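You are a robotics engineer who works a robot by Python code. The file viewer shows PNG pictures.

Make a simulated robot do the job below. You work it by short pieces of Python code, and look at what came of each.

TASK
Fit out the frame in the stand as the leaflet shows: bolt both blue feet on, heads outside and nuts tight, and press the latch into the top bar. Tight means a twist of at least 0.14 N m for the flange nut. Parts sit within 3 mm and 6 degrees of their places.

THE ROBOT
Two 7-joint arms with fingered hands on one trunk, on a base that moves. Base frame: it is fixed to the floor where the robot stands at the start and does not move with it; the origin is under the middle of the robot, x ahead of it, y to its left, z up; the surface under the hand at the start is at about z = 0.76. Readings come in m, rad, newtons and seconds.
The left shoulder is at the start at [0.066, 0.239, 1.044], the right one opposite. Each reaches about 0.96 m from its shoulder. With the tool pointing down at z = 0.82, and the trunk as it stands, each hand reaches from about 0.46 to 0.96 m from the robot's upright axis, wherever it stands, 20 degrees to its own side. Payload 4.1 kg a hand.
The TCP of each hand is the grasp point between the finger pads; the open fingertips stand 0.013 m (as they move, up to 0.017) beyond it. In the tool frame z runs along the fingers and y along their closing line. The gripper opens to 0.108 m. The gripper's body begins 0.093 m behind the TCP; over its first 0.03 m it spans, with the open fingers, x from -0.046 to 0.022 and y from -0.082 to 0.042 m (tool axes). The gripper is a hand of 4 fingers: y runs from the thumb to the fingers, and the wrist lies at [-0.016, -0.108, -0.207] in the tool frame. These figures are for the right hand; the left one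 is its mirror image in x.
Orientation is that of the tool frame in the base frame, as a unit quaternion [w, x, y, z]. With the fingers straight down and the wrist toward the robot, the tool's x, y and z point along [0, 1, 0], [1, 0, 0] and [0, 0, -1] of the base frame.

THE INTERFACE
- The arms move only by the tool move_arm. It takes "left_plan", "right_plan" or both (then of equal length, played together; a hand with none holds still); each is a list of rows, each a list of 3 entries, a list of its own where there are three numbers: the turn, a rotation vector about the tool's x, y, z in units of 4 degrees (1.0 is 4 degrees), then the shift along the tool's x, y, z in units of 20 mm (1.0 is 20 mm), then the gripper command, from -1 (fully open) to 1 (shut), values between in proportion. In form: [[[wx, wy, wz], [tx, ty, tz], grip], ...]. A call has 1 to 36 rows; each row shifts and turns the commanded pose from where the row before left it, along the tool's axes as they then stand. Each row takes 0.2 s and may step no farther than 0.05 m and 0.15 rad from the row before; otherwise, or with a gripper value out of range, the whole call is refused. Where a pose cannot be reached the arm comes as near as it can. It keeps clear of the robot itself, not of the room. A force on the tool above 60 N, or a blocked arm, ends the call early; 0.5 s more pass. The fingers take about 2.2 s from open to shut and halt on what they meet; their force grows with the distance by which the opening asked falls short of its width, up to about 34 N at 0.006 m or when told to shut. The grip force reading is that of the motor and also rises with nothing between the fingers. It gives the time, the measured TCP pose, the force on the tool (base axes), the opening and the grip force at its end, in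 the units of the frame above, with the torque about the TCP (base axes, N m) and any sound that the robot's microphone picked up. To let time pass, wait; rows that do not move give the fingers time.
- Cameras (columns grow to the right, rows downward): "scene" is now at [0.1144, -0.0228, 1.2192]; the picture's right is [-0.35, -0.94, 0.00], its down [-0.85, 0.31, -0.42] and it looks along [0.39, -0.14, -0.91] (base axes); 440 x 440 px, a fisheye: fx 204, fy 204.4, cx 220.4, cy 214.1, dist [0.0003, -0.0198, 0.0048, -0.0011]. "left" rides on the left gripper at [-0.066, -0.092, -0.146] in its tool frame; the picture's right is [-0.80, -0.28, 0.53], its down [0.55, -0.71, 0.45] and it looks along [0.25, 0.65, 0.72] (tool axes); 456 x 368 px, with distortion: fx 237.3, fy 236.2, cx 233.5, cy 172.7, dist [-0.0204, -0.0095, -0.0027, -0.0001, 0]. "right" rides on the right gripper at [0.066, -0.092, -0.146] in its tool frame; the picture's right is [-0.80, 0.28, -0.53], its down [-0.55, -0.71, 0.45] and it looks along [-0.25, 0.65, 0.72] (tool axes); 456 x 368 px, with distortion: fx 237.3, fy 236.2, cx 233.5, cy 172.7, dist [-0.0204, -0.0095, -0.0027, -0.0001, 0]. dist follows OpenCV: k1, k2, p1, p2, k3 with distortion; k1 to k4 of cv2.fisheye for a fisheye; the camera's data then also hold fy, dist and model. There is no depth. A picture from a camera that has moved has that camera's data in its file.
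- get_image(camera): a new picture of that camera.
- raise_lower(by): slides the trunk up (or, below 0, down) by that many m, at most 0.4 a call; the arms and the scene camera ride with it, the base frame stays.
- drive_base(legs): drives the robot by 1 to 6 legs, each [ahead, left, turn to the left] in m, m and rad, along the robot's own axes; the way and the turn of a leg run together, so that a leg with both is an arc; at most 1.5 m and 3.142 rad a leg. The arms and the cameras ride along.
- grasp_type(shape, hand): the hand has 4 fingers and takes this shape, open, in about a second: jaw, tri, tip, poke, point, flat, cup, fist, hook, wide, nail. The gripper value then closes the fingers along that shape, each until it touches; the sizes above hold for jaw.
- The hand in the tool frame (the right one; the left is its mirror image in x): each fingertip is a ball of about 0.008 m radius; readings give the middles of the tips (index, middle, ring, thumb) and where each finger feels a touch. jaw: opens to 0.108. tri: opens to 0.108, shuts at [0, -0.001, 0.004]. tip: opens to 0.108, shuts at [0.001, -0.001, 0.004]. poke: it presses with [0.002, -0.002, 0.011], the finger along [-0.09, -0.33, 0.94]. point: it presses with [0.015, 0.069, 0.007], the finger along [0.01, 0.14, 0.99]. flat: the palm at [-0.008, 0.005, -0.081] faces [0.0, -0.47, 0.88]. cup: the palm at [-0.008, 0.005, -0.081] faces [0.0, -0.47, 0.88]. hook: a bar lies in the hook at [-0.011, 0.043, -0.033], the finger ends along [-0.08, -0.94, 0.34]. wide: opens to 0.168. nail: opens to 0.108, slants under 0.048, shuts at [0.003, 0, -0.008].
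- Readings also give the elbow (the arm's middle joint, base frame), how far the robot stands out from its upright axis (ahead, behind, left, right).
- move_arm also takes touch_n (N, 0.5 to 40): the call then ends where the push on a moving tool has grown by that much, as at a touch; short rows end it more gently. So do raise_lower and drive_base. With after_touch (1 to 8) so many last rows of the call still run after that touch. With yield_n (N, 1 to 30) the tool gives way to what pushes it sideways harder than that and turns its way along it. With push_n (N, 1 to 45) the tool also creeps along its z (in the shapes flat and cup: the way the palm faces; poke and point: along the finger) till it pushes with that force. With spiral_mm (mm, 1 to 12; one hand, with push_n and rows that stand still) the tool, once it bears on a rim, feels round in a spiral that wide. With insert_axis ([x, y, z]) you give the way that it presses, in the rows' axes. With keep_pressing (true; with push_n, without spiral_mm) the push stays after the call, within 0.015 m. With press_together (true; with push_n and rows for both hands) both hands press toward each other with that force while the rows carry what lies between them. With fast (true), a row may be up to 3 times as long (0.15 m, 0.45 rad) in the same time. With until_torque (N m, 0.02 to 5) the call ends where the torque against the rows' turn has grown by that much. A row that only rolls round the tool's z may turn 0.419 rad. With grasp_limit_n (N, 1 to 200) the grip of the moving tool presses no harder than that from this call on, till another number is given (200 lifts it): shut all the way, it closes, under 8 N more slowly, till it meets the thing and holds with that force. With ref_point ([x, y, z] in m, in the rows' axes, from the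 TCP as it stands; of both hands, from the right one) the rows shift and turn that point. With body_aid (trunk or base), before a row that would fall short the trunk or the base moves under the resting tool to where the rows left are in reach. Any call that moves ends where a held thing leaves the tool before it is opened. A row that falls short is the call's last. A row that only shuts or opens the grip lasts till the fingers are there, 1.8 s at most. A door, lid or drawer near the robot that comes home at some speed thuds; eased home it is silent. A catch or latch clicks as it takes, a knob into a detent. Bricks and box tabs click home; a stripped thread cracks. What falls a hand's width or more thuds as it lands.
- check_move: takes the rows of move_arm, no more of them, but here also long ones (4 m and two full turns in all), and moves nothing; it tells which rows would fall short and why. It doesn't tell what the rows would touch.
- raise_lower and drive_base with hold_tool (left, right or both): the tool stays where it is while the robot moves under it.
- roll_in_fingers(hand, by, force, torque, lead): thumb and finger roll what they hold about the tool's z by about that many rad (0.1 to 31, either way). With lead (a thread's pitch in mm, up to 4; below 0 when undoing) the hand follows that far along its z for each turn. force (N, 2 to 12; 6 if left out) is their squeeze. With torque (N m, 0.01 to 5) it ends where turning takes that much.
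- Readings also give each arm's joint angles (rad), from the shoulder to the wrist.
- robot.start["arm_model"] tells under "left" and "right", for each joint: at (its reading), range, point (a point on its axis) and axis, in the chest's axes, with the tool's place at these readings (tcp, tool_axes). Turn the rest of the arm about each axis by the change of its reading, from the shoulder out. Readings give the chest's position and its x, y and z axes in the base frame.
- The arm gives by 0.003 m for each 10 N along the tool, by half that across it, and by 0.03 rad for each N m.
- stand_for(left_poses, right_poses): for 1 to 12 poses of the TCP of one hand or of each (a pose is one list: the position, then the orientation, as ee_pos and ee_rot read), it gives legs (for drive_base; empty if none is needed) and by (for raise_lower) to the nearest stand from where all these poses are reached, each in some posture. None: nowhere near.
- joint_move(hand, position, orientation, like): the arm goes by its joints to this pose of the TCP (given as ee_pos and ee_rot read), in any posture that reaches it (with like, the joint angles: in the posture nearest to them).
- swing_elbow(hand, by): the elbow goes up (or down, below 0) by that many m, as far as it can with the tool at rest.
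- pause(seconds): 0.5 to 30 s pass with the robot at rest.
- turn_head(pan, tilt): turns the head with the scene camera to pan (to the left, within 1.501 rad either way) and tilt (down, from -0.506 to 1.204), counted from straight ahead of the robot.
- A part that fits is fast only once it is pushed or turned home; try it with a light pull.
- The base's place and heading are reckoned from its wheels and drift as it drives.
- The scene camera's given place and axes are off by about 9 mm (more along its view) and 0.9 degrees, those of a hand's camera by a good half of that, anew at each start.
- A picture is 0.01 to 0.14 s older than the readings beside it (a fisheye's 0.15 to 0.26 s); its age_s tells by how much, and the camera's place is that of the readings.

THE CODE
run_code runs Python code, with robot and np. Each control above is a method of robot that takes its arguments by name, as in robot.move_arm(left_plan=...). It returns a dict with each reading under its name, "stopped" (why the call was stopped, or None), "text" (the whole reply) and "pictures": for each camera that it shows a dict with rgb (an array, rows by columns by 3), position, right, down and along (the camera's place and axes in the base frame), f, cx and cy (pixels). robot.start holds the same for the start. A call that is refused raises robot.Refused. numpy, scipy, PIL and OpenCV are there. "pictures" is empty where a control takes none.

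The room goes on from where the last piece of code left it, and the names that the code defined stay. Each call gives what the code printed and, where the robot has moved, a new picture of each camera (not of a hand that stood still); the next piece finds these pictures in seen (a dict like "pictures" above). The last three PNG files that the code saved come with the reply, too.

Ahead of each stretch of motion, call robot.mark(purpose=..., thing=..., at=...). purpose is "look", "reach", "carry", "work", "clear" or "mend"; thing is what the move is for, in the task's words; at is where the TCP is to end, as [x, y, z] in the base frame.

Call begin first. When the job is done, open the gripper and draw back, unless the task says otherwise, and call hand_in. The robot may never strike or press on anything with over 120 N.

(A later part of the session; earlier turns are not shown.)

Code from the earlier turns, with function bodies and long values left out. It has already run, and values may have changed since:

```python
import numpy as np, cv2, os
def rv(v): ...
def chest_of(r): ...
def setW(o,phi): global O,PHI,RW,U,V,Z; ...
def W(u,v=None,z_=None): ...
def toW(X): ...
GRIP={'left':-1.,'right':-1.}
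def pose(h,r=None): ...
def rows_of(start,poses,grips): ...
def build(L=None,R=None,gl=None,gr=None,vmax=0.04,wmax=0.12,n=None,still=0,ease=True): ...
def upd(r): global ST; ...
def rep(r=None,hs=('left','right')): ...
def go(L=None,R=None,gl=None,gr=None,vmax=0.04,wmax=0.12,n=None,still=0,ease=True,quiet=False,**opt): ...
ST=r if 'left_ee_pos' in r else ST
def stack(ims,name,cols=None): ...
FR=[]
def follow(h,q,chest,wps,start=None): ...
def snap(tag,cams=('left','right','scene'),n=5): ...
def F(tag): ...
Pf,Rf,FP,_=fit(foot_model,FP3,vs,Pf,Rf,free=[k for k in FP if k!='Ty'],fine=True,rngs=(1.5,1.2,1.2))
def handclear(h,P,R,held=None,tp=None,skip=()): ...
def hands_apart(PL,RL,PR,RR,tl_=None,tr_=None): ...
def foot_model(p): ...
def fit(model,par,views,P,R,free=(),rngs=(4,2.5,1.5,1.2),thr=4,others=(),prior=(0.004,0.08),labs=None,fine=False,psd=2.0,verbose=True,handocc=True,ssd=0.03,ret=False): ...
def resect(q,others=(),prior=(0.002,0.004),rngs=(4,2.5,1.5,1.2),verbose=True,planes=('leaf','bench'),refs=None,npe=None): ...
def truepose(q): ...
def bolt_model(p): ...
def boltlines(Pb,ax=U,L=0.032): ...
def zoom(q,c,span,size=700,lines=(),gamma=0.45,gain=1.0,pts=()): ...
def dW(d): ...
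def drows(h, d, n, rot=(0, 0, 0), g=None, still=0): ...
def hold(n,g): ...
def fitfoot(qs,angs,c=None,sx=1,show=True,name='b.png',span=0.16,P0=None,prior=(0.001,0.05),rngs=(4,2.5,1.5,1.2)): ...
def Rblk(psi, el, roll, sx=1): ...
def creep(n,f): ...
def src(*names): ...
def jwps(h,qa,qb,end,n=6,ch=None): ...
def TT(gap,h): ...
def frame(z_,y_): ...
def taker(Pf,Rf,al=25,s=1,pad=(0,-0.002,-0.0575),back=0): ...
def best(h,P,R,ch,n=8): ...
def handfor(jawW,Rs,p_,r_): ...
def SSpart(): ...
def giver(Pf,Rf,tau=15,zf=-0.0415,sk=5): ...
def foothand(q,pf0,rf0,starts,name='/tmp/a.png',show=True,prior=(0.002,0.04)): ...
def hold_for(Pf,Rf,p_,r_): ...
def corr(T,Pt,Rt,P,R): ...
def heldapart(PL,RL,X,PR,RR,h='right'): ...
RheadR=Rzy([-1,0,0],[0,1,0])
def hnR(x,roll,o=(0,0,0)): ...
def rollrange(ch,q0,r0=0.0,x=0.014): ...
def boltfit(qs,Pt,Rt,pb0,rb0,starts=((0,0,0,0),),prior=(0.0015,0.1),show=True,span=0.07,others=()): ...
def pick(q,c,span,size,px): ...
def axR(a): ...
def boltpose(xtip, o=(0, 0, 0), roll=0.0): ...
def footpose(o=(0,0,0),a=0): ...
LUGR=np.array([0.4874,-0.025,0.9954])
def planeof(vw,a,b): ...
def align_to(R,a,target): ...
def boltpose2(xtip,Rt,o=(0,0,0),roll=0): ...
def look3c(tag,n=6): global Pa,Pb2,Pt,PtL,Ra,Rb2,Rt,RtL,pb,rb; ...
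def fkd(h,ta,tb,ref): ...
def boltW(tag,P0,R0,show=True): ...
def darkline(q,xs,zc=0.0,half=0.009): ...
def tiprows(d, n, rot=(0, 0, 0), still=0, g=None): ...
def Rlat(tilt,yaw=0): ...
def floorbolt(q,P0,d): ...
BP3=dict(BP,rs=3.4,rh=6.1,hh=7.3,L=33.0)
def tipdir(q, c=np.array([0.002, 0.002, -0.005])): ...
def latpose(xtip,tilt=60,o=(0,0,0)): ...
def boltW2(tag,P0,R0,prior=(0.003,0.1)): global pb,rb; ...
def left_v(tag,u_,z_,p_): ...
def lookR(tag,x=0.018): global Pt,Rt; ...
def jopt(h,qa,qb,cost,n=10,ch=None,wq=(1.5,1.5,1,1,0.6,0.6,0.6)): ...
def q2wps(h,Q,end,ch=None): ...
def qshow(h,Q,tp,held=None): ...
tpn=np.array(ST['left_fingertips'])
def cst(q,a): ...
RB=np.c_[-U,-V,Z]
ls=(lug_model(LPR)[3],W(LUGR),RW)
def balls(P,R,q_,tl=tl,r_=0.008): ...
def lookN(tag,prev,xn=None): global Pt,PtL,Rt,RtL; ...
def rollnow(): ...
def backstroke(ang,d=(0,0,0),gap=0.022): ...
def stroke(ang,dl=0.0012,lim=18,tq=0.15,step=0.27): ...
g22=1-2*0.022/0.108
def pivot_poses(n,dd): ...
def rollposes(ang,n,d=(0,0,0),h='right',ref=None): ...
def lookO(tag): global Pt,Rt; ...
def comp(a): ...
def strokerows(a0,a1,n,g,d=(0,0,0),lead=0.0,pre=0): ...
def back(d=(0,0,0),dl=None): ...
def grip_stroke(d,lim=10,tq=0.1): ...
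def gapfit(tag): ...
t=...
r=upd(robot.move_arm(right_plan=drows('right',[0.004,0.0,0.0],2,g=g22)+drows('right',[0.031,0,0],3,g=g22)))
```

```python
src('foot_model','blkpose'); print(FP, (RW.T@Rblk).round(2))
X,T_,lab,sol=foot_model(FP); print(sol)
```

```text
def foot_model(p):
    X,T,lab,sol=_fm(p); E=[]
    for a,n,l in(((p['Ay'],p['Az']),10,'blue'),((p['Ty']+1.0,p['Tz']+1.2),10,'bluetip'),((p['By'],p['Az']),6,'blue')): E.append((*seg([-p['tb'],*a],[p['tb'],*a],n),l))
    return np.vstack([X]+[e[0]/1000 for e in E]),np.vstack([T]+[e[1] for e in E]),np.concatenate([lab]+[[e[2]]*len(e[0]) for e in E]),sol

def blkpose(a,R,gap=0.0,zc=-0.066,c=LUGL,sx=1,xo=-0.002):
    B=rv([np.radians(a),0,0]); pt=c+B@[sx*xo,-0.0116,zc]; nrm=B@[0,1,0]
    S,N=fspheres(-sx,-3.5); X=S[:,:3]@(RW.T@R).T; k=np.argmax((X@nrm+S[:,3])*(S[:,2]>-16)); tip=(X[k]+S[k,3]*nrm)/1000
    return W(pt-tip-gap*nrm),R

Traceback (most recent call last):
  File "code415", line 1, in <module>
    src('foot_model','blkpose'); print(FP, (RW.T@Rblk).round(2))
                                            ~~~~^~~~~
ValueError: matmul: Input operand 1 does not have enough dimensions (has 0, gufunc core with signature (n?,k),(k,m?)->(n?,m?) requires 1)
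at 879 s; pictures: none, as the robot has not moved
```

```python
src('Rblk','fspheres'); print(FP)
X,T_,lab,sol=foot_model(FP)
for s in sol: print(np.round(np.array(s[0]),1).tolist()[:14],s[1:])
print(ST['right_fingertips'])
```

```text
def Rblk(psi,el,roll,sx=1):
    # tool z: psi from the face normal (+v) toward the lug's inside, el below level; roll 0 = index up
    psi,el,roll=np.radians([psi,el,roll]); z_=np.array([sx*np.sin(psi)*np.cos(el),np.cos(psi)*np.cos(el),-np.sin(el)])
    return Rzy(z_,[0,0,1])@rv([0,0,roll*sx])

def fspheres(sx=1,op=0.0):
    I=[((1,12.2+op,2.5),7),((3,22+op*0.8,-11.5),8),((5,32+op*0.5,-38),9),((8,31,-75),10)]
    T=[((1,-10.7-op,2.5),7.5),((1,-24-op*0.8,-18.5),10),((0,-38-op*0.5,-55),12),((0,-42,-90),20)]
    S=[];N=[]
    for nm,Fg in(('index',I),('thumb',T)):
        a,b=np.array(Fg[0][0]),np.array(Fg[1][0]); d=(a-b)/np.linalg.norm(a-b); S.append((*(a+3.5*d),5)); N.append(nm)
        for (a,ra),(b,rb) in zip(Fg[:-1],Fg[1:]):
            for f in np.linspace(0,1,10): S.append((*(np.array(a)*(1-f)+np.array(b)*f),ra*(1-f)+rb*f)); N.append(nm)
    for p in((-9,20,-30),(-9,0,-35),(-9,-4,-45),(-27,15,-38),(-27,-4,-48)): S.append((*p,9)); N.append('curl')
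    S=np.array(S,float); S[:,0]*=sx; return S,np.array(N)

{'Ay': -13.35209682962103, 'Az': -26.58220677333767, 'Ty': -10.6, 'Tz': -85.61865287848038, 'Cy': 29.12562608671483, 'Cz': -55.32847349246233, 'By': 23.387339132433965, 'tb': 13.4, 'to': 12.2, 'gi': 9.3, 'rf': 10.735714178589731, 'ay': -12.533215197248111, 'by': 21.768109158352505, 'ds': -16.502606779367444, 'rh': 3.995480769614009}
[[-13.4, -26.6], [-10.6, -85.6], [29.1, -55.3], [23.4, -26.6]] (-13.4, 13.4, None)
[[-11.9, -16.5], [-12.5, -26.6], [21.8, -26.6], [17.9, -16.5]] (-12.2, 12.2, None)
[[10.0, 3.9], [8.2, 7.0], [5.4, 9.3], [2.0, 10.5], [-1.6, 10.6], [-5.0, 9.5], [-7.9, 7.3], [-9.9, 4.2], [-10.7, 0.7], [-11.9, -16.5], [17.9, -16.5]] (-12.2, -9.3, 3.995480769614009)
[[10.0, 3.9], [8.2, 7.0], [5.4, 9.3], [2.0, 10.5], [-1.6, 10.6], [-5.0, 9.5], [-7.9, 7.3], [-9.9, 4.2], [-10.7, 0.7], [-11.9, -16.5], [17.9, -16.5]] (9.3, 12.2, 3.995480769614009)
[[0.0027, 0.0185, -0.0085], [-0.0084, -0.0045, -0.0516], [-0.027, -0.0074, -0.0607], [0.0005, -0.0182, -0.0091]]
at 879 s; pictures: none, as the robot has not moved
```

```python
ch=chest_of(ST); qR=np.array(ST['right_joint angles'])
tpC=np.array([[0.0036,0.006,-0.0065],[-0.0086,-0.0039,-0.0592],[-0.0267,-0.0058,-0.0682],[0.0024,-0.0066,-0.0095]])
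cref=np.array([0.003,0.0,-0.008])
def pushpose(a,gap=0.0,x=0.004,roll=None):
    B=rv([np.radians(a),0,0]); roll=-1.55-np.radians(a)*0.8 if roll is None else roll
    c=LUGR+B@(np.array([x,0.0268,-0.0435])+(0.008+gap)*np.array([0,0.981,0.195])); R=RheadR@rv([0,0,roll]); return W(c)-R@cref,R
wp=[pushpose(-3,0.008,0.034),pushpose(-3,0.005,0.004)]+[pushpose(a) for a in(-3,-20,-40,-60,-75)]
PL,RL=pose('left')
for w_,x in zip(wp,follow('right',qR,ch,wp)):
    print(toW(w_[0]).round(3),x[:3],handclear('right',*w_,tp=tpC,skip=('footR',)),hands_apart(PL,RL,*w_,tl_=tpn,tr_=tpC))
print(robot.check_move(**build(R=wp,gr=1.0))['text'])
```

```text
[0.513 0.018 0.953] (array([ 0.46,  0.63, -0.71,  1.25,  0.02,  1.34,  1.11]), np.float64(0.0), (np.float64(0.03), 'wr-bench')) (0.0315, 'wrist-bench') (0.0438, 'th1-f1')
[0.483 0.015 0.952] (array([ 0.46,  0.59, -0.72,  1.28, -0.  ,  1.29,  1.09]), np.float64(0.0), (np.float64(0.03), 'wr-bench')) (0.0066, 'f1-postR') (0.0221, 'th1-f1')
[0.483 0.01  0.952] (array([ 0.44,  0.6 , -0.72,  1.3 , -0.01,  1.28,  1.08]), np.float64(0.0), (np.float64(0.03), 'wr-bench')) (0.0066, 'f1-postR') (0.0192, 'th1-f1')
[ 0.483 -0.004  0.943] (array([ 0.35,  0.63, -0.72,  1.45,  0.05,  1.1 ,  1.21]), np.float64(0.0), (np.float64(0.032), 'wr-lugR')) (0.0066, 'f1-postR') (0.0181, 'th1-f1')
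[ 0.483 -0.023  0.939] (array([ 0.24,  0.69, -0.71,  1.64,  0.1 ,  0.86,  1.36]), np.float64(0.0), (np.float64(0.032), 'wr-lugR')) (0.0122, 'f1-postR') (0.0179, 'th1-f1')
[ 0.483 -0.042  0.942] (array([ 0.15,  0.75, -0.7 ,  1.83,  0.17,  0.6 ,  1.5 ]), np.float64(0.0), (np.float64(0.036), 'wr-lugR')) (0.0143, 'f1-lugR') (0.0165, 'th1-f1')
[ 0.483 -0.055  0.948] (array([ 0.09,  0.8 , -0.68,  1.98,  0.22,  0.41,  1.61]), np.float64(0.0), (np.float64(0.044), 'wr-lugR')) (0.0129, 'f1-lugR') (0.015, 'th0-f1')
every row is in reach
right fingertips at the last pose, as now bent (base frame): [[0.861, 0.865, 0.958], [0.906, 0.857, 0.937], [0.914, 0.865, 0.92], [0.867, 0.834, 0.938]]
at 879 s; pictures: scene
```

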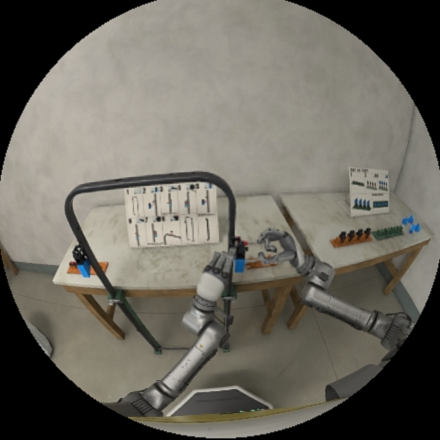

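```python
robot.mark(purpose='reach',thing='back edge of the right foot, as a lever',at=[float(x) for x in wp[1][0]])
r=go(R=wp[:2],gr=1.0,vmax=0.02,wmax=0.12,grasp_limit_n=10,quiet=True)
r=upd(robot.move_arm(left_plan=hold(5,1.0),grasp_limit_n=25)); rep(r)
snap('197',n=3)
for c_ in 'RL': resect(F(c_+'197'))
Pt,Rt=truepose(F('R197')); print('tips true',((toW(Pt+Rt@cref)-LUGR)*1000).round(1),'wanted',((toW(wp[1][0]+wp[1][1]@cref)-LUGR)*1000).round(1))
Pf,Rf=fitfoot([F('R197'),F('L197')],(-5,0),LUGR,-1,show=True,name='a.png',prior=(0.001,0.08))
```

```text
t 882.8 stopped: None
  left W [ 0.466  -0.0272  0.9953] z [0.501 0.823 0.268] y [ 0.002 -0.312  0.95 ] F [-0.6 -0.1 -0.5] T [-0.01  0.    0.04] gap 0.011 gf 25.0 q [0.077, -0.037, -0.737, 1.707, 0.059, 0.693, -0.321]
  right W [0.4838 0.0155 0.9505] z [-1.     0.01   0.002] y [0.003 0.061 0.998] F [ 0.3 -0.2 -0.1] T [ 0.02 -0.    0.02] gap 0.0004 gf 9.9 q [0.452, 0.597, -0.723, 1.292, 0.002, 1.286, 1.079]
  * left_mean force [-0.48, -0.14, -0.17]
  * left_touch [[-0.0008, 0.0064, 0.0031], None, None, [-0.0017, -0.0064, 0.0029]]
  * right_mean force [-0.1, -0.01, -0.24]
  * left joints allow a turn about the tool's z of [4.189, -0.175]
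R197 pts 190 edges 250 rms 0.1 0.29 TCP err W mm [-0.8  1.6  1.6] rot mrad [ 2.6 -1.3  1. ]
L197 pts 0 edges 68 rms None 0.26 TCP err W mm [1.1 0.8 0.8] rot mrad [ 2.2 -1.2  4. ]
tips true [  3.6  39.  -43.1] wanted [  4.   37.4 -43. ]
-5 score 187.0 rel to lug mm [ 1.77 -0.21 -2.77] rot deg [-4.6   1.97 -3.86]
0 score 187.4 rel to lug mm [ 1.75 -0.22 -2.78] rot deg [-4.58  1.93 -3.86]
at 883 s; pictures: scene, right, a.png
```

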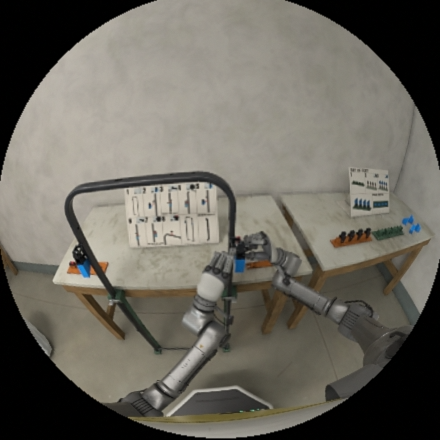

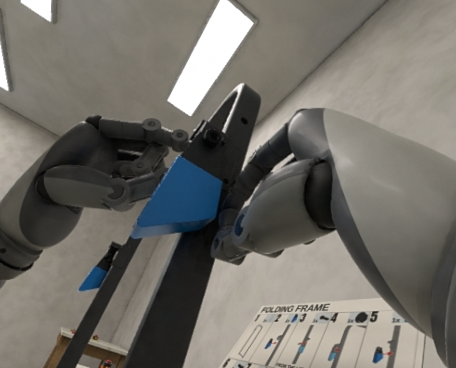

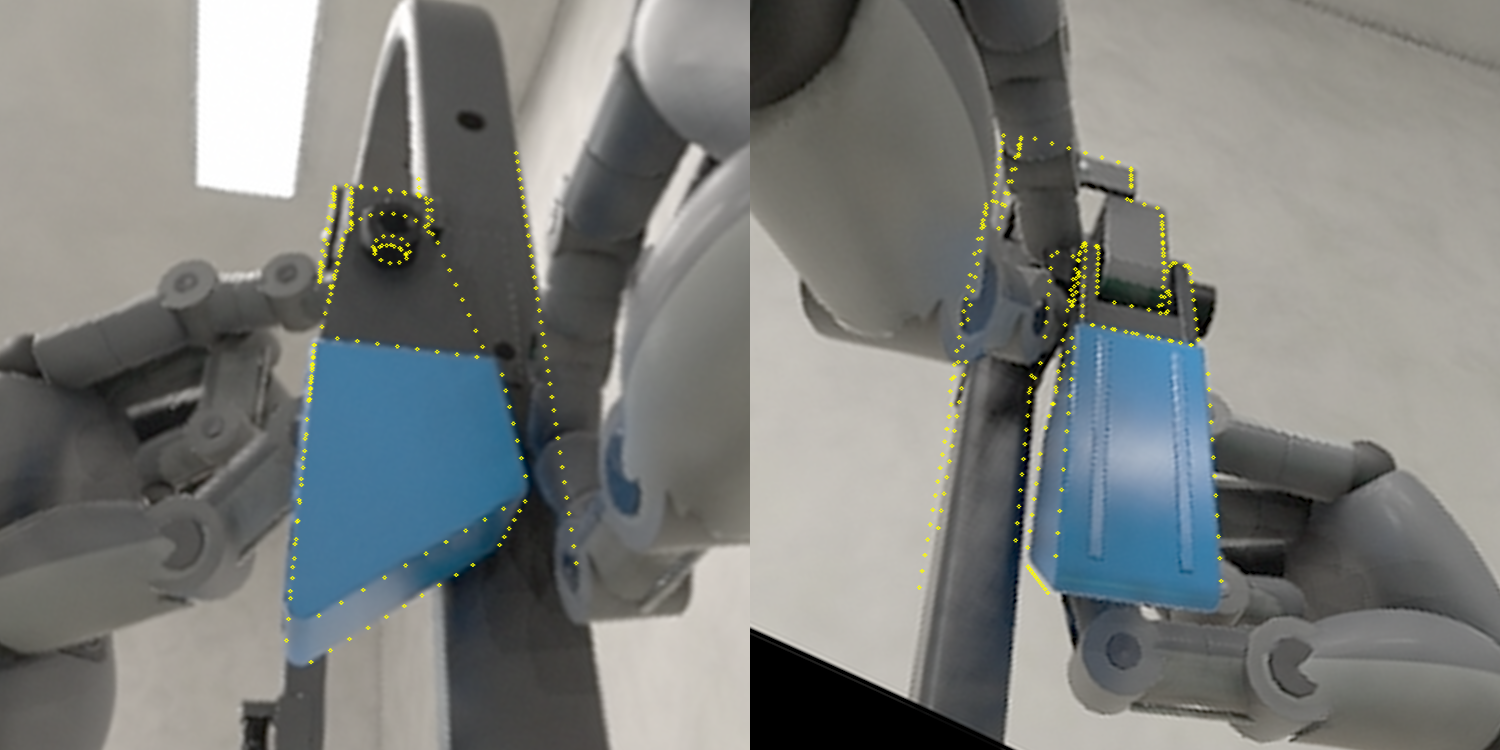

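```python
robot.mark(purpose='work',thing='tighten the right nut and bolt, turning the foot against the held nut',at=[float(x) for x in pushpose(-45)[0]])
eR_=Pt-pose('right')[0]
def lever(a0,a1,still=5,tn=6):
    n=max(2,int(abs(a1-a0)/5)); ps=[pushpose(a) for a in np.linspace(a0,a1,n+1)[1:]]; ps=[(p-eR_*0.5,R_) for p,R_ in ps]
    r=upd(robot.move_arm(right_plan=rows_of(pose('right'),ps,[1.0]*n)+hold(still,1.0),touch_n=tn))
    P,R=pose('right'); t=[x for x in (r.get('right_touch') or []) if x]; cp=np.mean(t,0) if t else cref+[0.008,0,0]
    rr=toW(P+R@cp)-LUGR; Fm=RW.T@r.get('right_mean force',r['right_force'])
    print(a1,r['stopped'],'F',Fm.round(2),'r',(rr*1000).round(0),'twist',round(float(np.cross(rr,Fm)[0]),3),'| left F',(RW.T@r.get('left_mean force',r['left_force'])).round(1),'T',(RW.T@r['left_torque']).round(2),r['left_finger_gap'],r['left_grip_force'],r.get('left_touch'),r.get('right_touch'),[k for k in r if 'sound' in k or 'hear' in k])
    return r
r=lever(3,-22)
if not r['stopped']: r=lever(-22,-42)
snap('198',n=3)
for c_ in 'RL': resect(F(c_+'198'))
Pf,Rf=fitfoot([F('R198'),F('L198')],(-42,-35),LUGR,-1,show=True,name='a.png',prior=(0.001,0.08))
```

```text
-22 None F [0.01 0.25 0.09] r [  5.   9. -50.] twist 0.013 | left F [-0.1 -0.  -0.2] T [-0.   -0.02  0.01] 0.011 25.2 [[-0.0012, 0.0071, 0.0031], None, None, [-0.0013, -0.0063, 0.003]] None []
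-42 None F [0.16 0.01 0.1 ] r [  2. -10. -51.] twist -0.0 | left F [-0.2 -0.3 -0.1] T [0.   0.   0.02] 0.0111 25.1 [[-0.001, 0.008, 0.0036], None, None, [-0.0011, -0.0058, 0.0028]] None []
R198 pts 19 edges 133 rms 0.16 0.22 TCP err W mm [-0.2  1.4  0.2] rot mrad [5.6 0.7 2.5]
L198 pts 0 edges 57 rms None 0.22 TCP err W mm [1.1 0.5 2. ] rot mrad [2.7 1.2 2.4]
-42 score 133.1 rel to lug mm [ 1.66 -1.76 -3.61] rot deg [-42.55   4.72  -0.02]
-35 score 105.9 rel to lug mm [ 1.44 -1.33 -1.93] rot deg [-39.2    2.39   3.19]
at 888 s; pictures: scene, right, a.png
```

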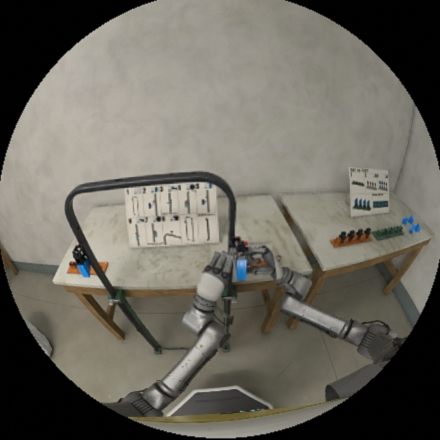

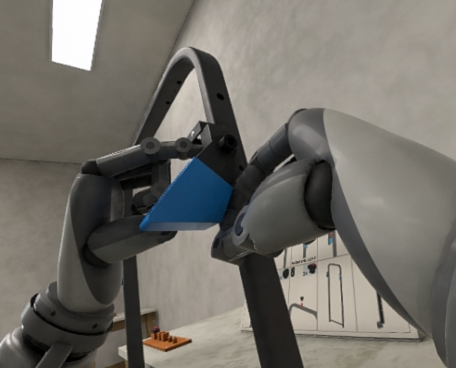

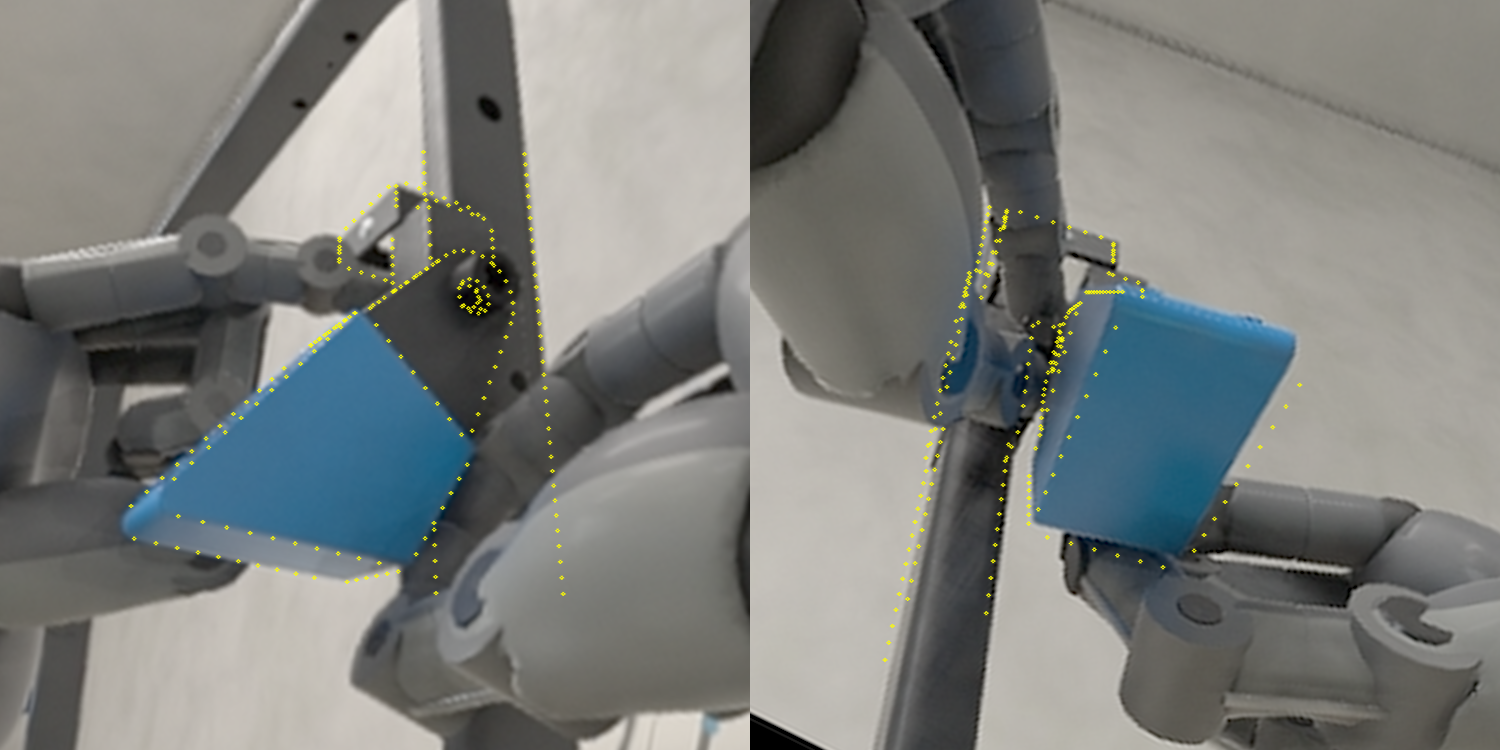

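```python
for q in FR:
    st=q['st']
    if q['cam']=='right' and 164<st['t']<330 and q.get('stand') is not None:
        P,R=pose('right',st); PL_,RL_=pose('left',st)
        print(q['tag'],st['t'],q['stand'],st['right_shape'],(RW.T@R[:,2]).round(2),toW(P).round(3),st['right_finger_gap'],st['right_grip_force'],'|',st['left_shape'],st['left_finger_gap'],st['left_grip_force'],round(float(np.arctan2(RL_[:,1]@Z,RL_[:,1]@V)),1),'T',round(float(U@st['left_torque']),2),round(float(U@st['right_torque']),2))
```

```text
R39 164.4 2 tip [-1.    0.02  0.09] [ 0.029 -0.026  0.991] 0.0135 10.0 | nail 0.0066 6.0 0.7 T -0.03 -0.04
R40 167.9 2 tip [-1.    0.02  0.1 ] [ 0.028 -0.024  0.991] 0.0134 10.1 | nail 0.0039 6.8 0.7 T -0.01 -0.0
R41 178.8 2 tip [-1.    0.02  0.1 ] [ 0.028 -0.024  0.992] 0.0141 9.6 | nail 0.0125 0.0 -2.4 T 0.01 -0.0
R42 184.3 2 tip [-1.    0.02  0.09] [ 0.028 -0.024  0.991] 0.0143 10.1 | nail 0.0072 4.9 0.7 T -0.02 0.02
R43 191.9 2 tip [-0.44  0.84  0.3 ] [ 0.026 -0.029  0.991] 0.0137 6.3 | nail 0.0314 0.1 -1.3 T -0.04 0.02
R44 202.4 2 tip [-0.44  0.84  0.3 ] [ 0.025 -0.029  0.991] 0.0114 6.1 | nail 0.0076 10.2 1.1 T 0.0 0.02
R45 208.3 2 tip [-0.44  0.84  0.3 ] [ 0.026 -0.029  0.991] 0.0118 2.9 | nail 0.0236 0.2 0.6 T -0.04 -0.02
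R45b 208.3 2 tip [-0.44  0.84  0.3 ] [ 0.026 -0.029  0.991] 0.0118 2.9 | nail 0.0236 0.2 0.6 T -0.04 -0.02
R46 217.0 2 tip [-0.44  0.84  0.3 ] [ 0.026 -0.029  0.992] 0.0088 18.2 | nail 0.0066 17.8 -2.6 T -0.01 0.05
R46b 217.0 2 tip [-0.44  0.84  0.3 ] [ 0.026 -0.029  0.992] 0.0088 18.2 | nail 0.0066 17.8 -2.6 T -0.01 0.05
R47 219.3 2 tip [-0.44  0.84  0.3 ] [ 0.027 -0.03   0.991] 0.0071 18.5 | nail 0.0061 17.5 -2.6 T 0.02 0.02
R48 223.8 2 tip [-0.44  0.84  0.3 ] [ 0.027 -0.027  0.993] 0.0068 17.2 | nail 0.0059 4.6 0.6 T -0.05 0.02
R49 230.9 2 tip [-0.44  0.84  0.31] [ 0.026 -0.028  0.992] 0.0089 18.6 | nail 0.0231 0.0 -0.8 T -0.03 0.04
R50 240.7 2 tip [-0.44  0.84  0.31] [ 0.026 -0.029  0.992] 0.0077 20.2 | nail 0.007 19.8 0.5 T -0.02 0.04
R51 247.4 2 tip [-0.44  0.84  0.31] [ 0.027 -0.028  0.992] 0.0077 20.1 | nail 0.0245 0.1 0.7 T -0.01 0.02
R52 255.1 2 tip [-0.44  0.84  0.31] [ 0.026 -0.028  0.992] 0.0077 19.7 | tip 0.1072 0.0 -1.0 T 0.01 -0.04
R53 260.9 2 tip [-0.44  0.84  0.31] [ 0.028 -0.028  0.992] 0.0092 17.1 | tip 0.0206 0.0 -1.0 T 0.03 0.0
R53b 260.9 2 tip [-0.44  0.84  0.31] [ 0.028 -0.028  0.992] 0.0092 17.1 | tip 0.0206 0.0 -1.0 T 0.03 0.0
R54 266.3 2 tip [-0.44  0.84  0.3 ] [ 0.026 -0.031  0.994] 0.0158 0.1 | nail 0.0185 0.0 -1.0 T 0.02 -0.06
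R55 274.5 2 tip [-0.44  0.84  0.31] [ 0.031 -0.03   0.992] 0.0058 15.1 | nail 0.0058 22.6 2.3 T -0.02 -0.0
R56 279.6 2 tip [-0.44  0.85  0.31] [ 0.031 -0.03   0.992] 0.0068 15.2 | nail 0.0055 22.1 -3.1 T -0.0 0.04
R57 295.1 2 tip [-0.44  0.85  0.3 ] [ 0.033 -0.03   0.992] 0.0145 0.1 | tip 0.0212 0.1 0.2 T 0.0 -0.07
R58 303.3 2 tip [-0.44  0.86  0.27] [ 0.024 -0.03   0.993] 0.0137 17.7 | tip 0.0212 0.1 0.2 T 0.03 0.0
R59 308.2 2 tip [-0.44  0.86  0.27] [ 0.025 -0.03   0.993] 0.0106 19.5 | tip 0.0044 0.0 0.2 T -0.03 0.03
R60 311.3 2 tip [-0.44  0.86  0.27] [ 0.025 -0.03   0.993] 0.0108 20.4 | tip 0.024 0.2 0.2 T -0.02 -0.0
R61 313.9 2 tip [-0.44  0.86  0.27] [ 0.025 -0.03   0.993] 0.0107 19.9 | tip 0.0082 8.9 0.2 T -0.04 0.02
R62 321.9 2 tip [-0.44  0.86  0.28] [ 0.026 -0.034  0.992] 0.0098 4.8 | tip 0.0076 23.8 1.0 T -0.09 0.11
R63 321.9 2 tip [-0.44  0.86  0.28] [ 0.026 -0.034  0.992] 0.0098 4.8 | tip 0.0076 23.8 1.0 T -0.09 0.11
R64 326.6 2 tip [ 0.01  0.57 -0.82] [ 0.584 -0.113  0.902] 0.0182 0.1 | tip 0.0076 24.1 0.4 T 0.0 0.01
R65 327.5 2 tri [ 0.01  0.57 -0.82] [ 0.584 -0.111  0.901] 0.1034 0.1 | tip 0.0077 24.3 0.4 T 0.01 0.01
at 888 s; pictures: none, as the robot has not moved
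```

```python
for t in('R55','R56','R57','R58','R59','R60','R61','R62'):
    st=F(t)['st']; P,R=pose('left',st); Pr,Rr=pose('right',st)
    print(t,st['t'],st['left_shape'],'L tcp - R tcp',((toW(P)-toW(Pr))*1000).round(1),'roll',round(float(np.arctan2(R[:,1]@Z,R[:,1]@V)),2),st['left_finger_gap'],st['left_grip_force'],st.get('left_touch'),(RW.T@st['left_force']).round(1),np.array(st['left_fingertips'])[[0,3]].tolist(),st.get('right_touch'),st['stopped'])
ims=[]
for t in('R51','R57','R58','R60','R61','R62'):
    q=F(t); Pr,Rr=truepose(q); ims.append(zoom(q,Pr+Rr@np.array([0.017,0,0.012]),0.07,size=480,gain=1.8))
stack(ims,'/tmp/a.png',3)
```

```text
R55 274.5 nail L tcp - R tcp [-42.4   8.1   5.9] roll 2.31 0.0058 22.6 [[-0.0028, 0.0069, 0.0003], None, None, [-0.0021, -0.006, -0.0022]] [-0.3 -0.8 -1.5] [[-0.0025, 0.0095, -0.0082], [-0.0022, -0.0108, -0.0093]] None stopped in row 28 (left hand): the torque grew by the amount asked; the commanded pose is now the measured one
R56 279.6 nail L tcp - R tcp [-42.8   5.    8.4] roll -3.08 0.0055 22.1 [[-0.0049, 0.0074, -0.0002], None, None, [-0.0038, -0.0055, -0.0021]] [-2.9 -2.4  1.7] [[-0.0038, 0.011, -0.0069], [-0.002, -0.0095, -0.0086]] None None
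R57 295.1 tip L tcp - R tcp [-62.4  -1.4  19.8] roll 0.17 0.0212 0.1 None [0.6 0.5 0.8] [[0.0, 0.0165, 0.0037], [0.0002, -0.0176, 0.0036]] [None, None, None, [-0.0073, -0.018, 0.0119]] None
R58 303.3 tip L tcp - R tcp [-52.8  -1.   18.6] roll 0.17 0.0212 0.1 None [-0.2 -0.8  0.7] [[0.0, 0.0165, 0.0037], [0.0002, -0.0176, 0.0036]] [[0.001, 0.0067, 0.0034], None, None, [0.0012, -0.0063, 0.0031]] None
R59 308.2 tip L tcp - R tcp [-51.9   3.5   4.5] roll 0.17 0.0044 0.0 None [-9.7 -2.9 -0.9] [[-0.0032, 0.002, 0.0008], [-0.0019, -0.0052, 0.0015]] [[0.0018, 0.0079, 0.0047], None, None, [0.0016, -0.0061, 0.0027]] None
R60 311.3 tip L tcp - R tcp [-38.6   2.9   5. ] roll 0.17 0.024 0.2 None [0.5 0.1 0.1] [[-0.0004, 0.0199, 0.0049], [0.0006, -0.0206, 0.0034]] [[0.002, 0.0082, 0.0042], None, None, [0.0017, -0.0055, 0.003]] None
R61 313.9 tip L tcp - R tcp [-44.9   2.3   5.2] roll 0.17 0.0082 8.9 [[-0.0014, 0.0073, 0.0035], None, None, [-0.0015, -0.0053, 0.004]] [-1.4  0.2 -0.1] [[0.0, 0.0121, 0.0041], [-0.0009, -0.0115, 0.003]] [[0.0013, 0.0071, 0.004], None, None, [0.0025, -0.0052, 0.003]] None
R62 321.9 tip L tcp - R tcp [-43.8   3.5   3. ] roll 0.97 0.0076 23.8 [[-0.0016, 0.0091, 0.0035], None, None, [-0.001, -0.0039, 0.0044]] [-3.5  0.7  0.7] [[-0.0011, 0.0122, 0.0046], [-0.0014, -0.0093, 0.0019]] [[0.0033, 0.0073, 0.0096], None, None, [0.0014, -0.0053, 0.0059]] None
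at 888 s; pictures: a.png
```

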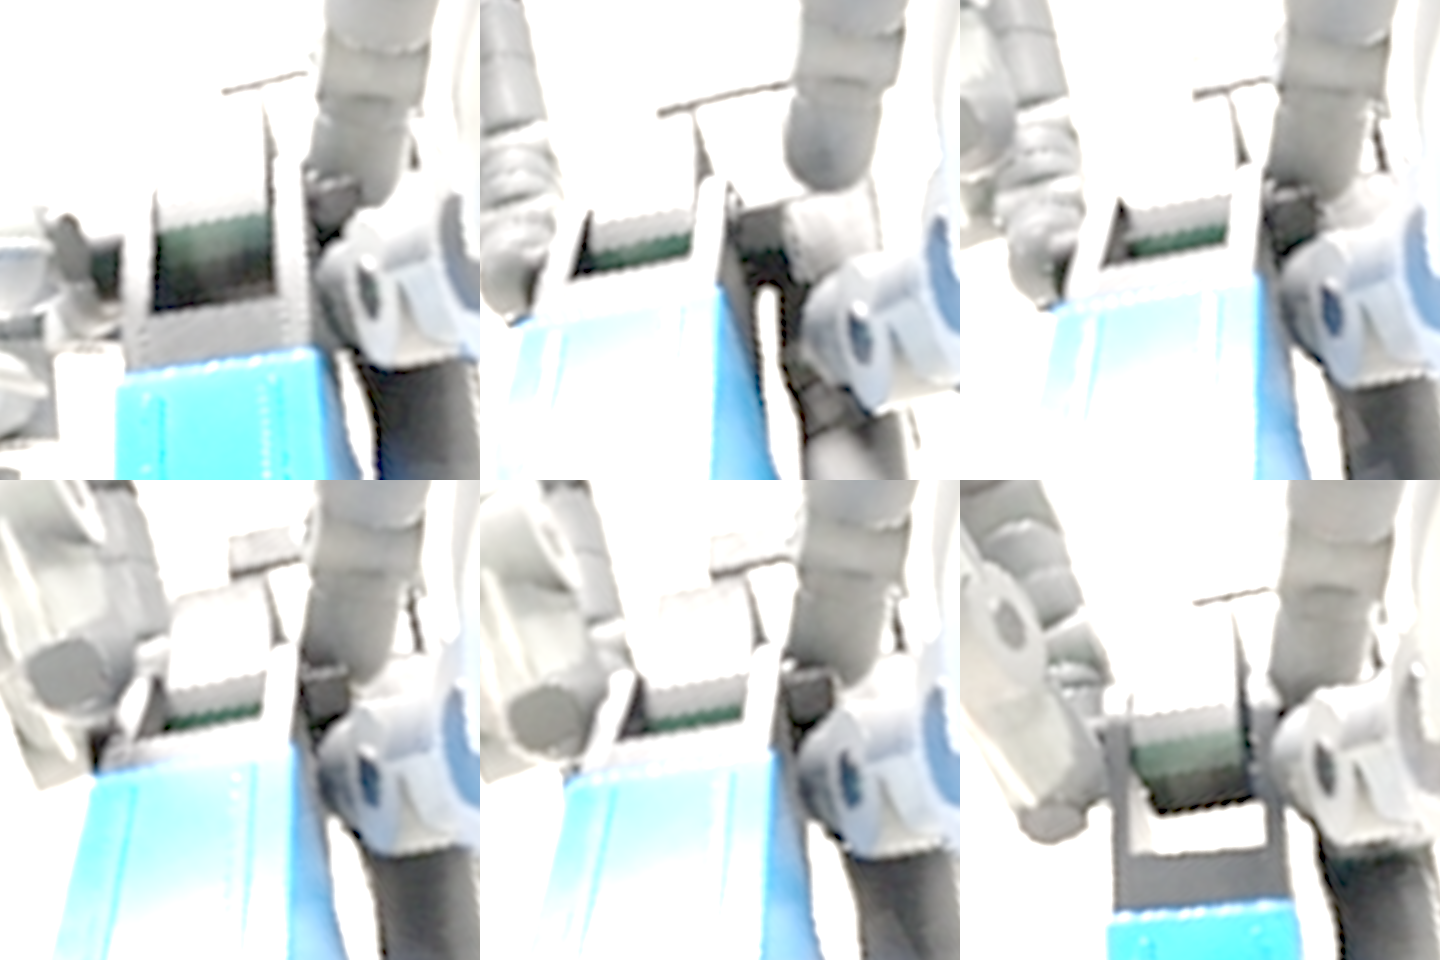

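```python
refT=np.array([0.001,0.0,0.0])
def htR(x,roll,o=(0,0,0)):
    R=RheadR@rv([0,0,roll]); return W(LUGR+np.array([x,0,0])+o)-R@refT,R
robot.mark(purpose='reach',thing='head of the right bolt',at=[float(x) for x in htR(0.0235,-3.4)[0]])
wps=[pushpose(-25),pushpose(-8),pushpose(-3,0.004,0.03),(htR(0.05,-2.1,(0,0.015,-0.012))),htR(0.042,-2.2)]
r=go(R=wps,vmax=0.016,wmax=0.12,quiet=True)
r=upd(robot.grasp_type(shape='tip',hand='right')); GRIP['right']=-1.0
ps=[htR(0.042-0.010*f,-2.2-1.2*f) for f in np.linspace(0,1,7)[1:]]
r=upd(robot.move_arm(right_plan=rows_of(pose('right'),ps,[-0.3,0.2,g22,g22,g22,g22])+hold(2,g22))); GRIP['right']=g22; rep(r); print(r['right_fingertips'])
snap('199',n=4)
for c_ in 'RSL': resect(F(c_+'199'))
Pf,Rf=fitfoot([F('R199'),F('L199')],(-8,-2),LUGR,-1,show=False,prior=(0.001,0.08))
fs_=(foot_model(FP)[3],Pf,Rf)
Pb_,Rb_,_,_=fit(bolt_model,BP3,[(F(c_+'199'),None) for c_ in 'RL'],W(LUGR+[0.0125,-0.001,-0.0005]),RB,fine=True,others=[ls,fs_],prior=(0.0015,0.04),ssd=0.005,rngs=(2.5,1.5,1.2),handocc=False)
hd=Pb_-0.007*Rb_[:,0]; Pt,Rt=truepose(F('R199')); print('head top',((toW(hd)-LUGR)*1000).round(1),'ref',((toW(Pt+Rt@refT)-LUGR)*1000).round(1),'head in hand',(Rt.T@(hd-Pt)*1000).round(1))
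ln=boltlines(Pb_,Rb_[:,0],0.033)
stack([zoom(F(c_+'199'),hd,0.06,size=480,gain=1.8,lines=l_) for l_ in(ln,()) for c_ in 'RLS'],'/tmp/a.png',3)
```

```text
t 894.4 stopped: None
  left W [ 0.466  -0.0272  0.9953] z [0.501 0.823 0.268] y [ 0.002 -0.312  0.95 ] F [-0.1 -0.7 -1.2] T [-0.03  0.02  0.  ] gap 0.0104 gf 24.6 q [0.077, -0.037, -0.737, 1.709, 0.059, 0.695, -0.319]
  right W [ 0.5216 -0.0252  0.9979] z [-1.     0.007 -0.003] y [-0.006 -0.966 -0.26 ] F [-0.2  0.   0.5] T [ 0.01  0.01 -0.03] gap 0.0242 gf 1.9 q [0.648, 0.749, -0.508, 1.312, -0.791, 1.827, -0.19]
  * left_mean force [-0.06, -0.09, -0.59]
  * left_touch [[-0.0009, 0.0065, 0.0029], None, None, [-0.001, -0.0067, 0.0038]]
  * right_mean force [-0.35, 0.12, -0.3]
  * right joints allow a turn about the tool's z of [6.283, -2.967]
[[0.0005, 0.0182, 0.0031], [-0.0099, -0.0039, -0.051], [-0.0264, -0.0082, -0.0599], [-0.001, -0.0193, 0.0025]]
R199 pts 0 edges 269 rms None 0.24 TCP err W mm [1.7 0.1 1.9] rot mrad [ 1.  -4.4 -1.7]
S199 pts 97 edges 319 rms 0.17 0.29 
L199 pts 0 edges 64 rms None 0.22 TCP err W mm [1.1 0.7 2.3] rot mrad [ 2.3 -2.   2.2]
-8 score 164.3 rel to lug mm [1.52 0.68 0.9 ] rot deg [-12.13   2.57   0.33]
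-2 score 89.4 rel to lug mm [ 1.68  0.83 -1.27] rot deg [-3.33  1.02 -0.43]
n [30, 25] rms px 0.27 moved mm [1.9 0.8 1.1] deg [-0.4  0.7  1.3] sd [0.12 0.17 0.11] [2.03 1.18 1.5 ] scale [-0.004  0.009] {}
head top [21.4 -0.1  0.7] ref [35.9  0.1  3.4] head in hand [ 3.5  1.  14.6]
at 895 s; pictures: scene, right, a.png
```

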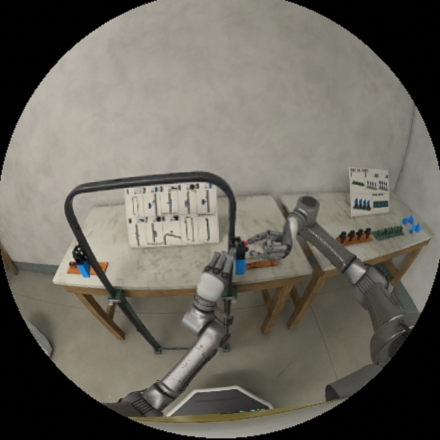

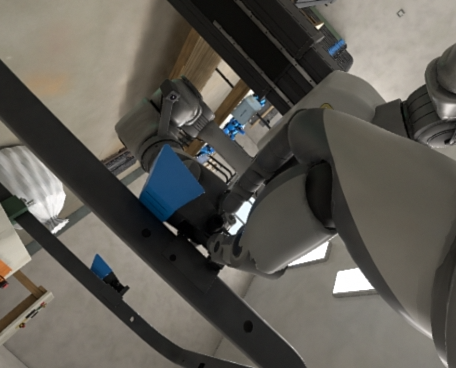

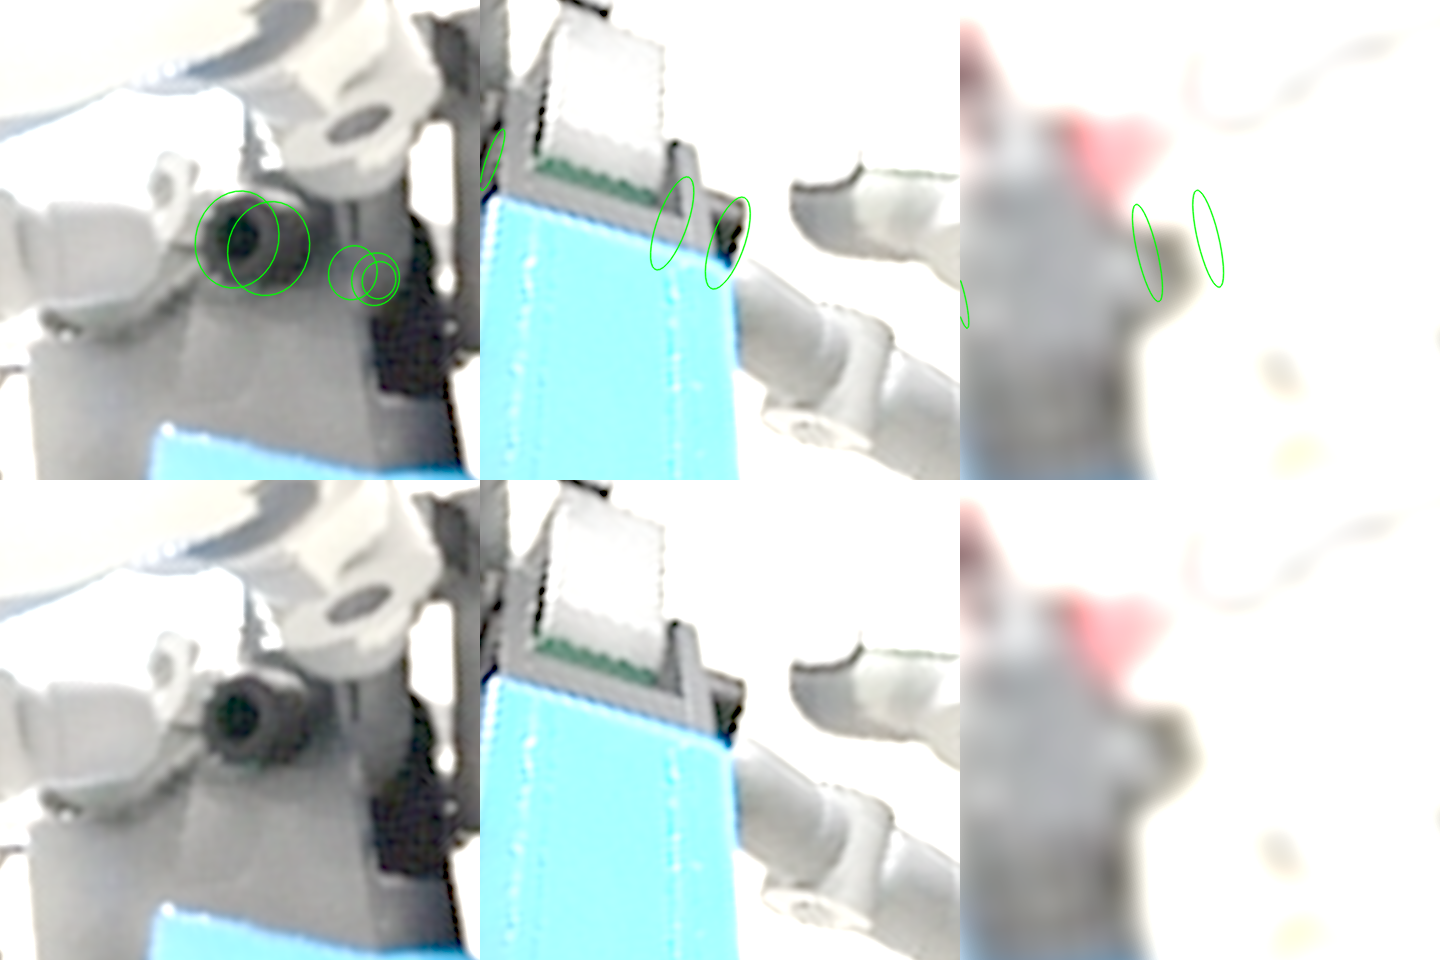

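```python
def trows(h,d,n,g=None,still=0):
    g=GRIP[h] if g is None else g
    return [[[0,0,0],(np.array(d,float)/n/0.02).tolist(),float(g)]]*n+hold(still,g)
g19=1-2*0.019/0.108
r=upd(robot.move_arm(right_plan=trows('right',[0.0025,0.001,0.005],2,g=g19)+trows('right',[0,0,0.0062],3,g=g19,still=1),touch_n=3)); GRIP['right']=g19; rep(r,['right'])
r=upd(robot.move_arm(right_plan=hold(4,1.0),grasp_limit_n=22)); GRIP['right']=1.0; rep(r); print(r['right_fingertips'])
snap('200',('right','left'),n=3)
for c_ in 'RL': resect(F(c_+'200'))
stack([zoom(F(c_+'200'),hd,0.06,size=600,gain=1.8) for c_ in 'RL'],'/tmp/a.png',2)
```

```text
t 900.3 stopped: None
  right W [ 0.5112 -0.0268  0.9955] z [-1.     0.007 -0.001] y [-0.006 -0.966 -0.26 ] F [-1.1  0.3 -0.5] T [-0.03  0.01  0.02] gap 0.0187 gf 0.1 q [0.649, 0.733, -0.517, 1.319, -0.799, 1.808, -0.183]
  * left_touch [[-0.002, 0.007, 0.0031], None, None, [-0.0006, -0.0063, 0.0031]]
  * right joints allow a turn about the tool's z of [6.283, -2.967]
t 901.9 stopped: None
  left W [ 0.4651 -0.0276  0.9949] z [0.499 0.824 0.269] y [ 0.003 -0.312  0.95 ] F [-3.7  1.6  1.3] T [ 0.05 -0.01  0.07] gap 0.0103 gf 24.9 q [0.077, -0.037, -0.735, 1.709, 0.059, 0.693, -0.321]
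  right W [ 0.5117 -0.027   0.9957] z [-1.     0.007 -0.003] y [-0.006 -0.966 -0.26 ] F [ 3.7 -1.4  0. ] T [-0.02  0.01  0.06] gap 0.0058 gf 12.0 q [0.649, 0.733, -0.517, 1.319, -0.799, 1.81, -0.183]
  * left_mean force [-2.35, 0.39, 0.23]
  * left_touch [[-0.002, 0.0072, 0.003], None, None, [-0.0008, -0.0087, 0.0044]]
  * right_mean force [2.79, -0.37, 0.4]
  * right_touch [[0.0024, 0.0094, 0.0085], None, None, [0.0012, -0.0057, 0.0055]]
  * right joints allow a turn about the tool's z of [6.283, -2.967]
[[0.0007, 0.0123, 0.0049], [-0.009, -0.0038, -0.0568], [-0.0275, -0.0065, -0.0664], [0.0011, -0.011, 0.0037]]
R200 pts 0 edges 251 rms None 0.26 TCP err W mm [-2.2 -0.1  2. ] rot mrad [ 4.9 -5.  -0.4]
L200 pts 0 edges 72 rms None 0.22 TCP err W mm [1.1 3.8 4.2] rot mrad [ 1.4 -7.  -0.6]
at 902 s; pictures: scene, right, a.png
```

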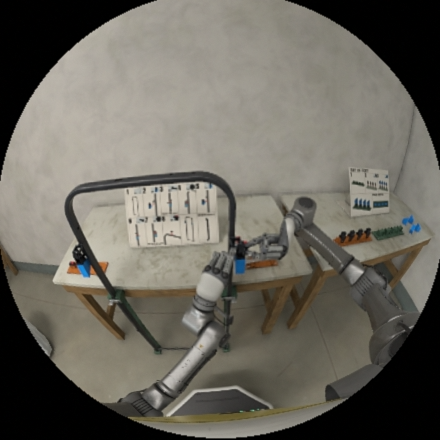

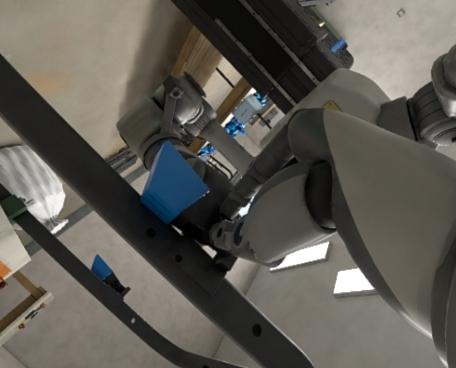

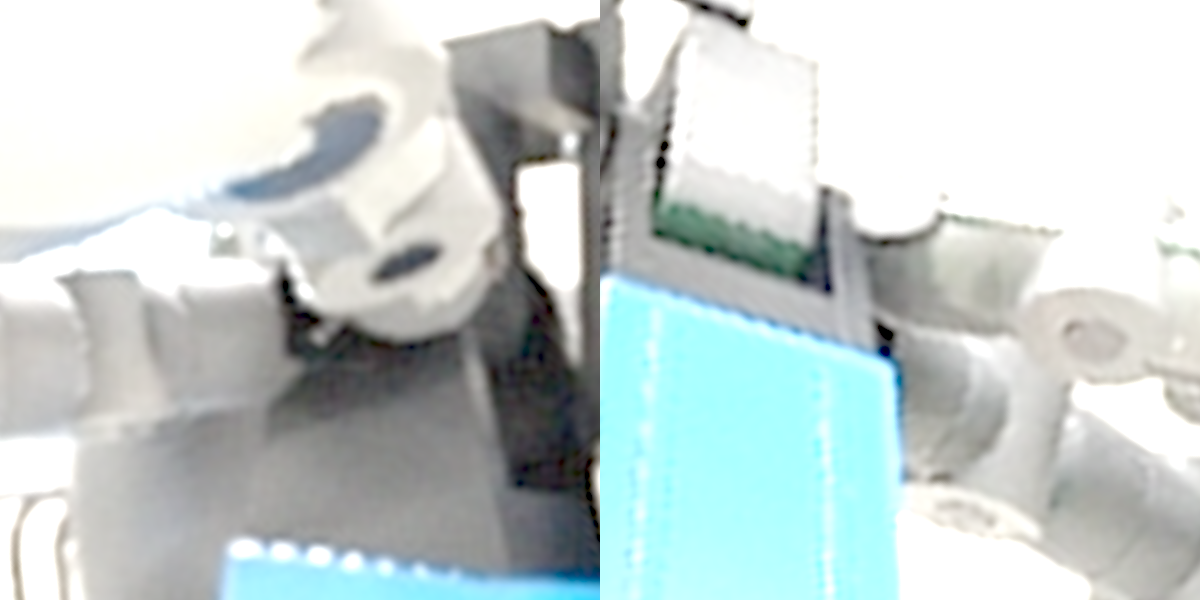

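```python
robot.mark(purpose='work',thing='screw the right bolt snug',at=[float(x) for x in pose('right')[0]])
def tstroke(ang,n,dz=0.0,tq=0.11):
    P,R=pose('right'); C=P+R@refT; ps=[]
    for k in range(1,n+1):
        R_=R@rv([0,0,ang*k/n]); ps.append((C+R[:,2]*dz*min(1,2*k/n)-R_@refT,R_))
    r=upd(robot.move_arm(right_plan=rows_of((P,R),ps,[1.0]*n),until_torque=tq))
    print(r['stopped'],round(rollnow(),2),'R: T',(RW.T@r['right_torque']).round(2),'F',(RW.T@r['right_force']).round(1),r['right_finger_gap'],r['right_grip_force'],r.get('right_touch'),'\n   L: T',(RW.T@r['left_torque']).round(2),'F',(RW.T@r['left_force']).round(1),r['left_finger_gap'],r['left_grip_force'],r.get('left_touch'))
    return r
r=tstroke(0.6,4,0.001)
if not r['stopped'] and r.get('right_touch'): r=tstroke(0.6,4)
snap('201',('right','left'),n=3)
for c_ in 'RL': resect(F(c_+'201'))
stack([zoom(F(c_+'201'),W(LUGR+[0,0,-0.015]),0.12,size=700,gain=1.5) for c_ in 'RL'],'/tmp/a.png',2)
```

```text
None -2.81 R: T [ 0.07 -0.02 -0.01] F [3.1 0.6 1.9] 0.0047 22.0 [[0.0005, 0.0055, 0.0049], None, None, [0.0011, -0.0065, 0.0053]] 
   L: T [-0.03  0.04  0.01] F [-3.5  0.4 -0.2] 0.0105 24.7 [[-0.0019, 0.0076, 0.0033], None, None, [-0.0015, -0.0063, 0.0041]]
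None -2.21 R: T [0.02 0.07 0.  ] F [3.3 0.3 2.6] 0.0048 22.2 [[0.001, 0.0064, 0.0048], None, None, [0.0008, -0.0059, 0.0041]] 
   L: T [-0.02  0.02  0.01] F [-1.5 -0.3 -0.8] 0.0101 25.3 [[-0.0015, 0.0072, 0.0031], None, None, [-0.0012, -0.006, 0.0028]]
R201 pts 0 edges 193 rms None 0.22 TCP err W mm [3.4 1.8 0.5] rot mrad [ 0.  -3.2  4.2]
L201 pts 0 edges 48 rms None 0.23 TCP err W mm [0.2 3.5 1.4] rot mrad [-0.9 -9.   0.8]
at 905 s; pictures: scene, right, a.png
```

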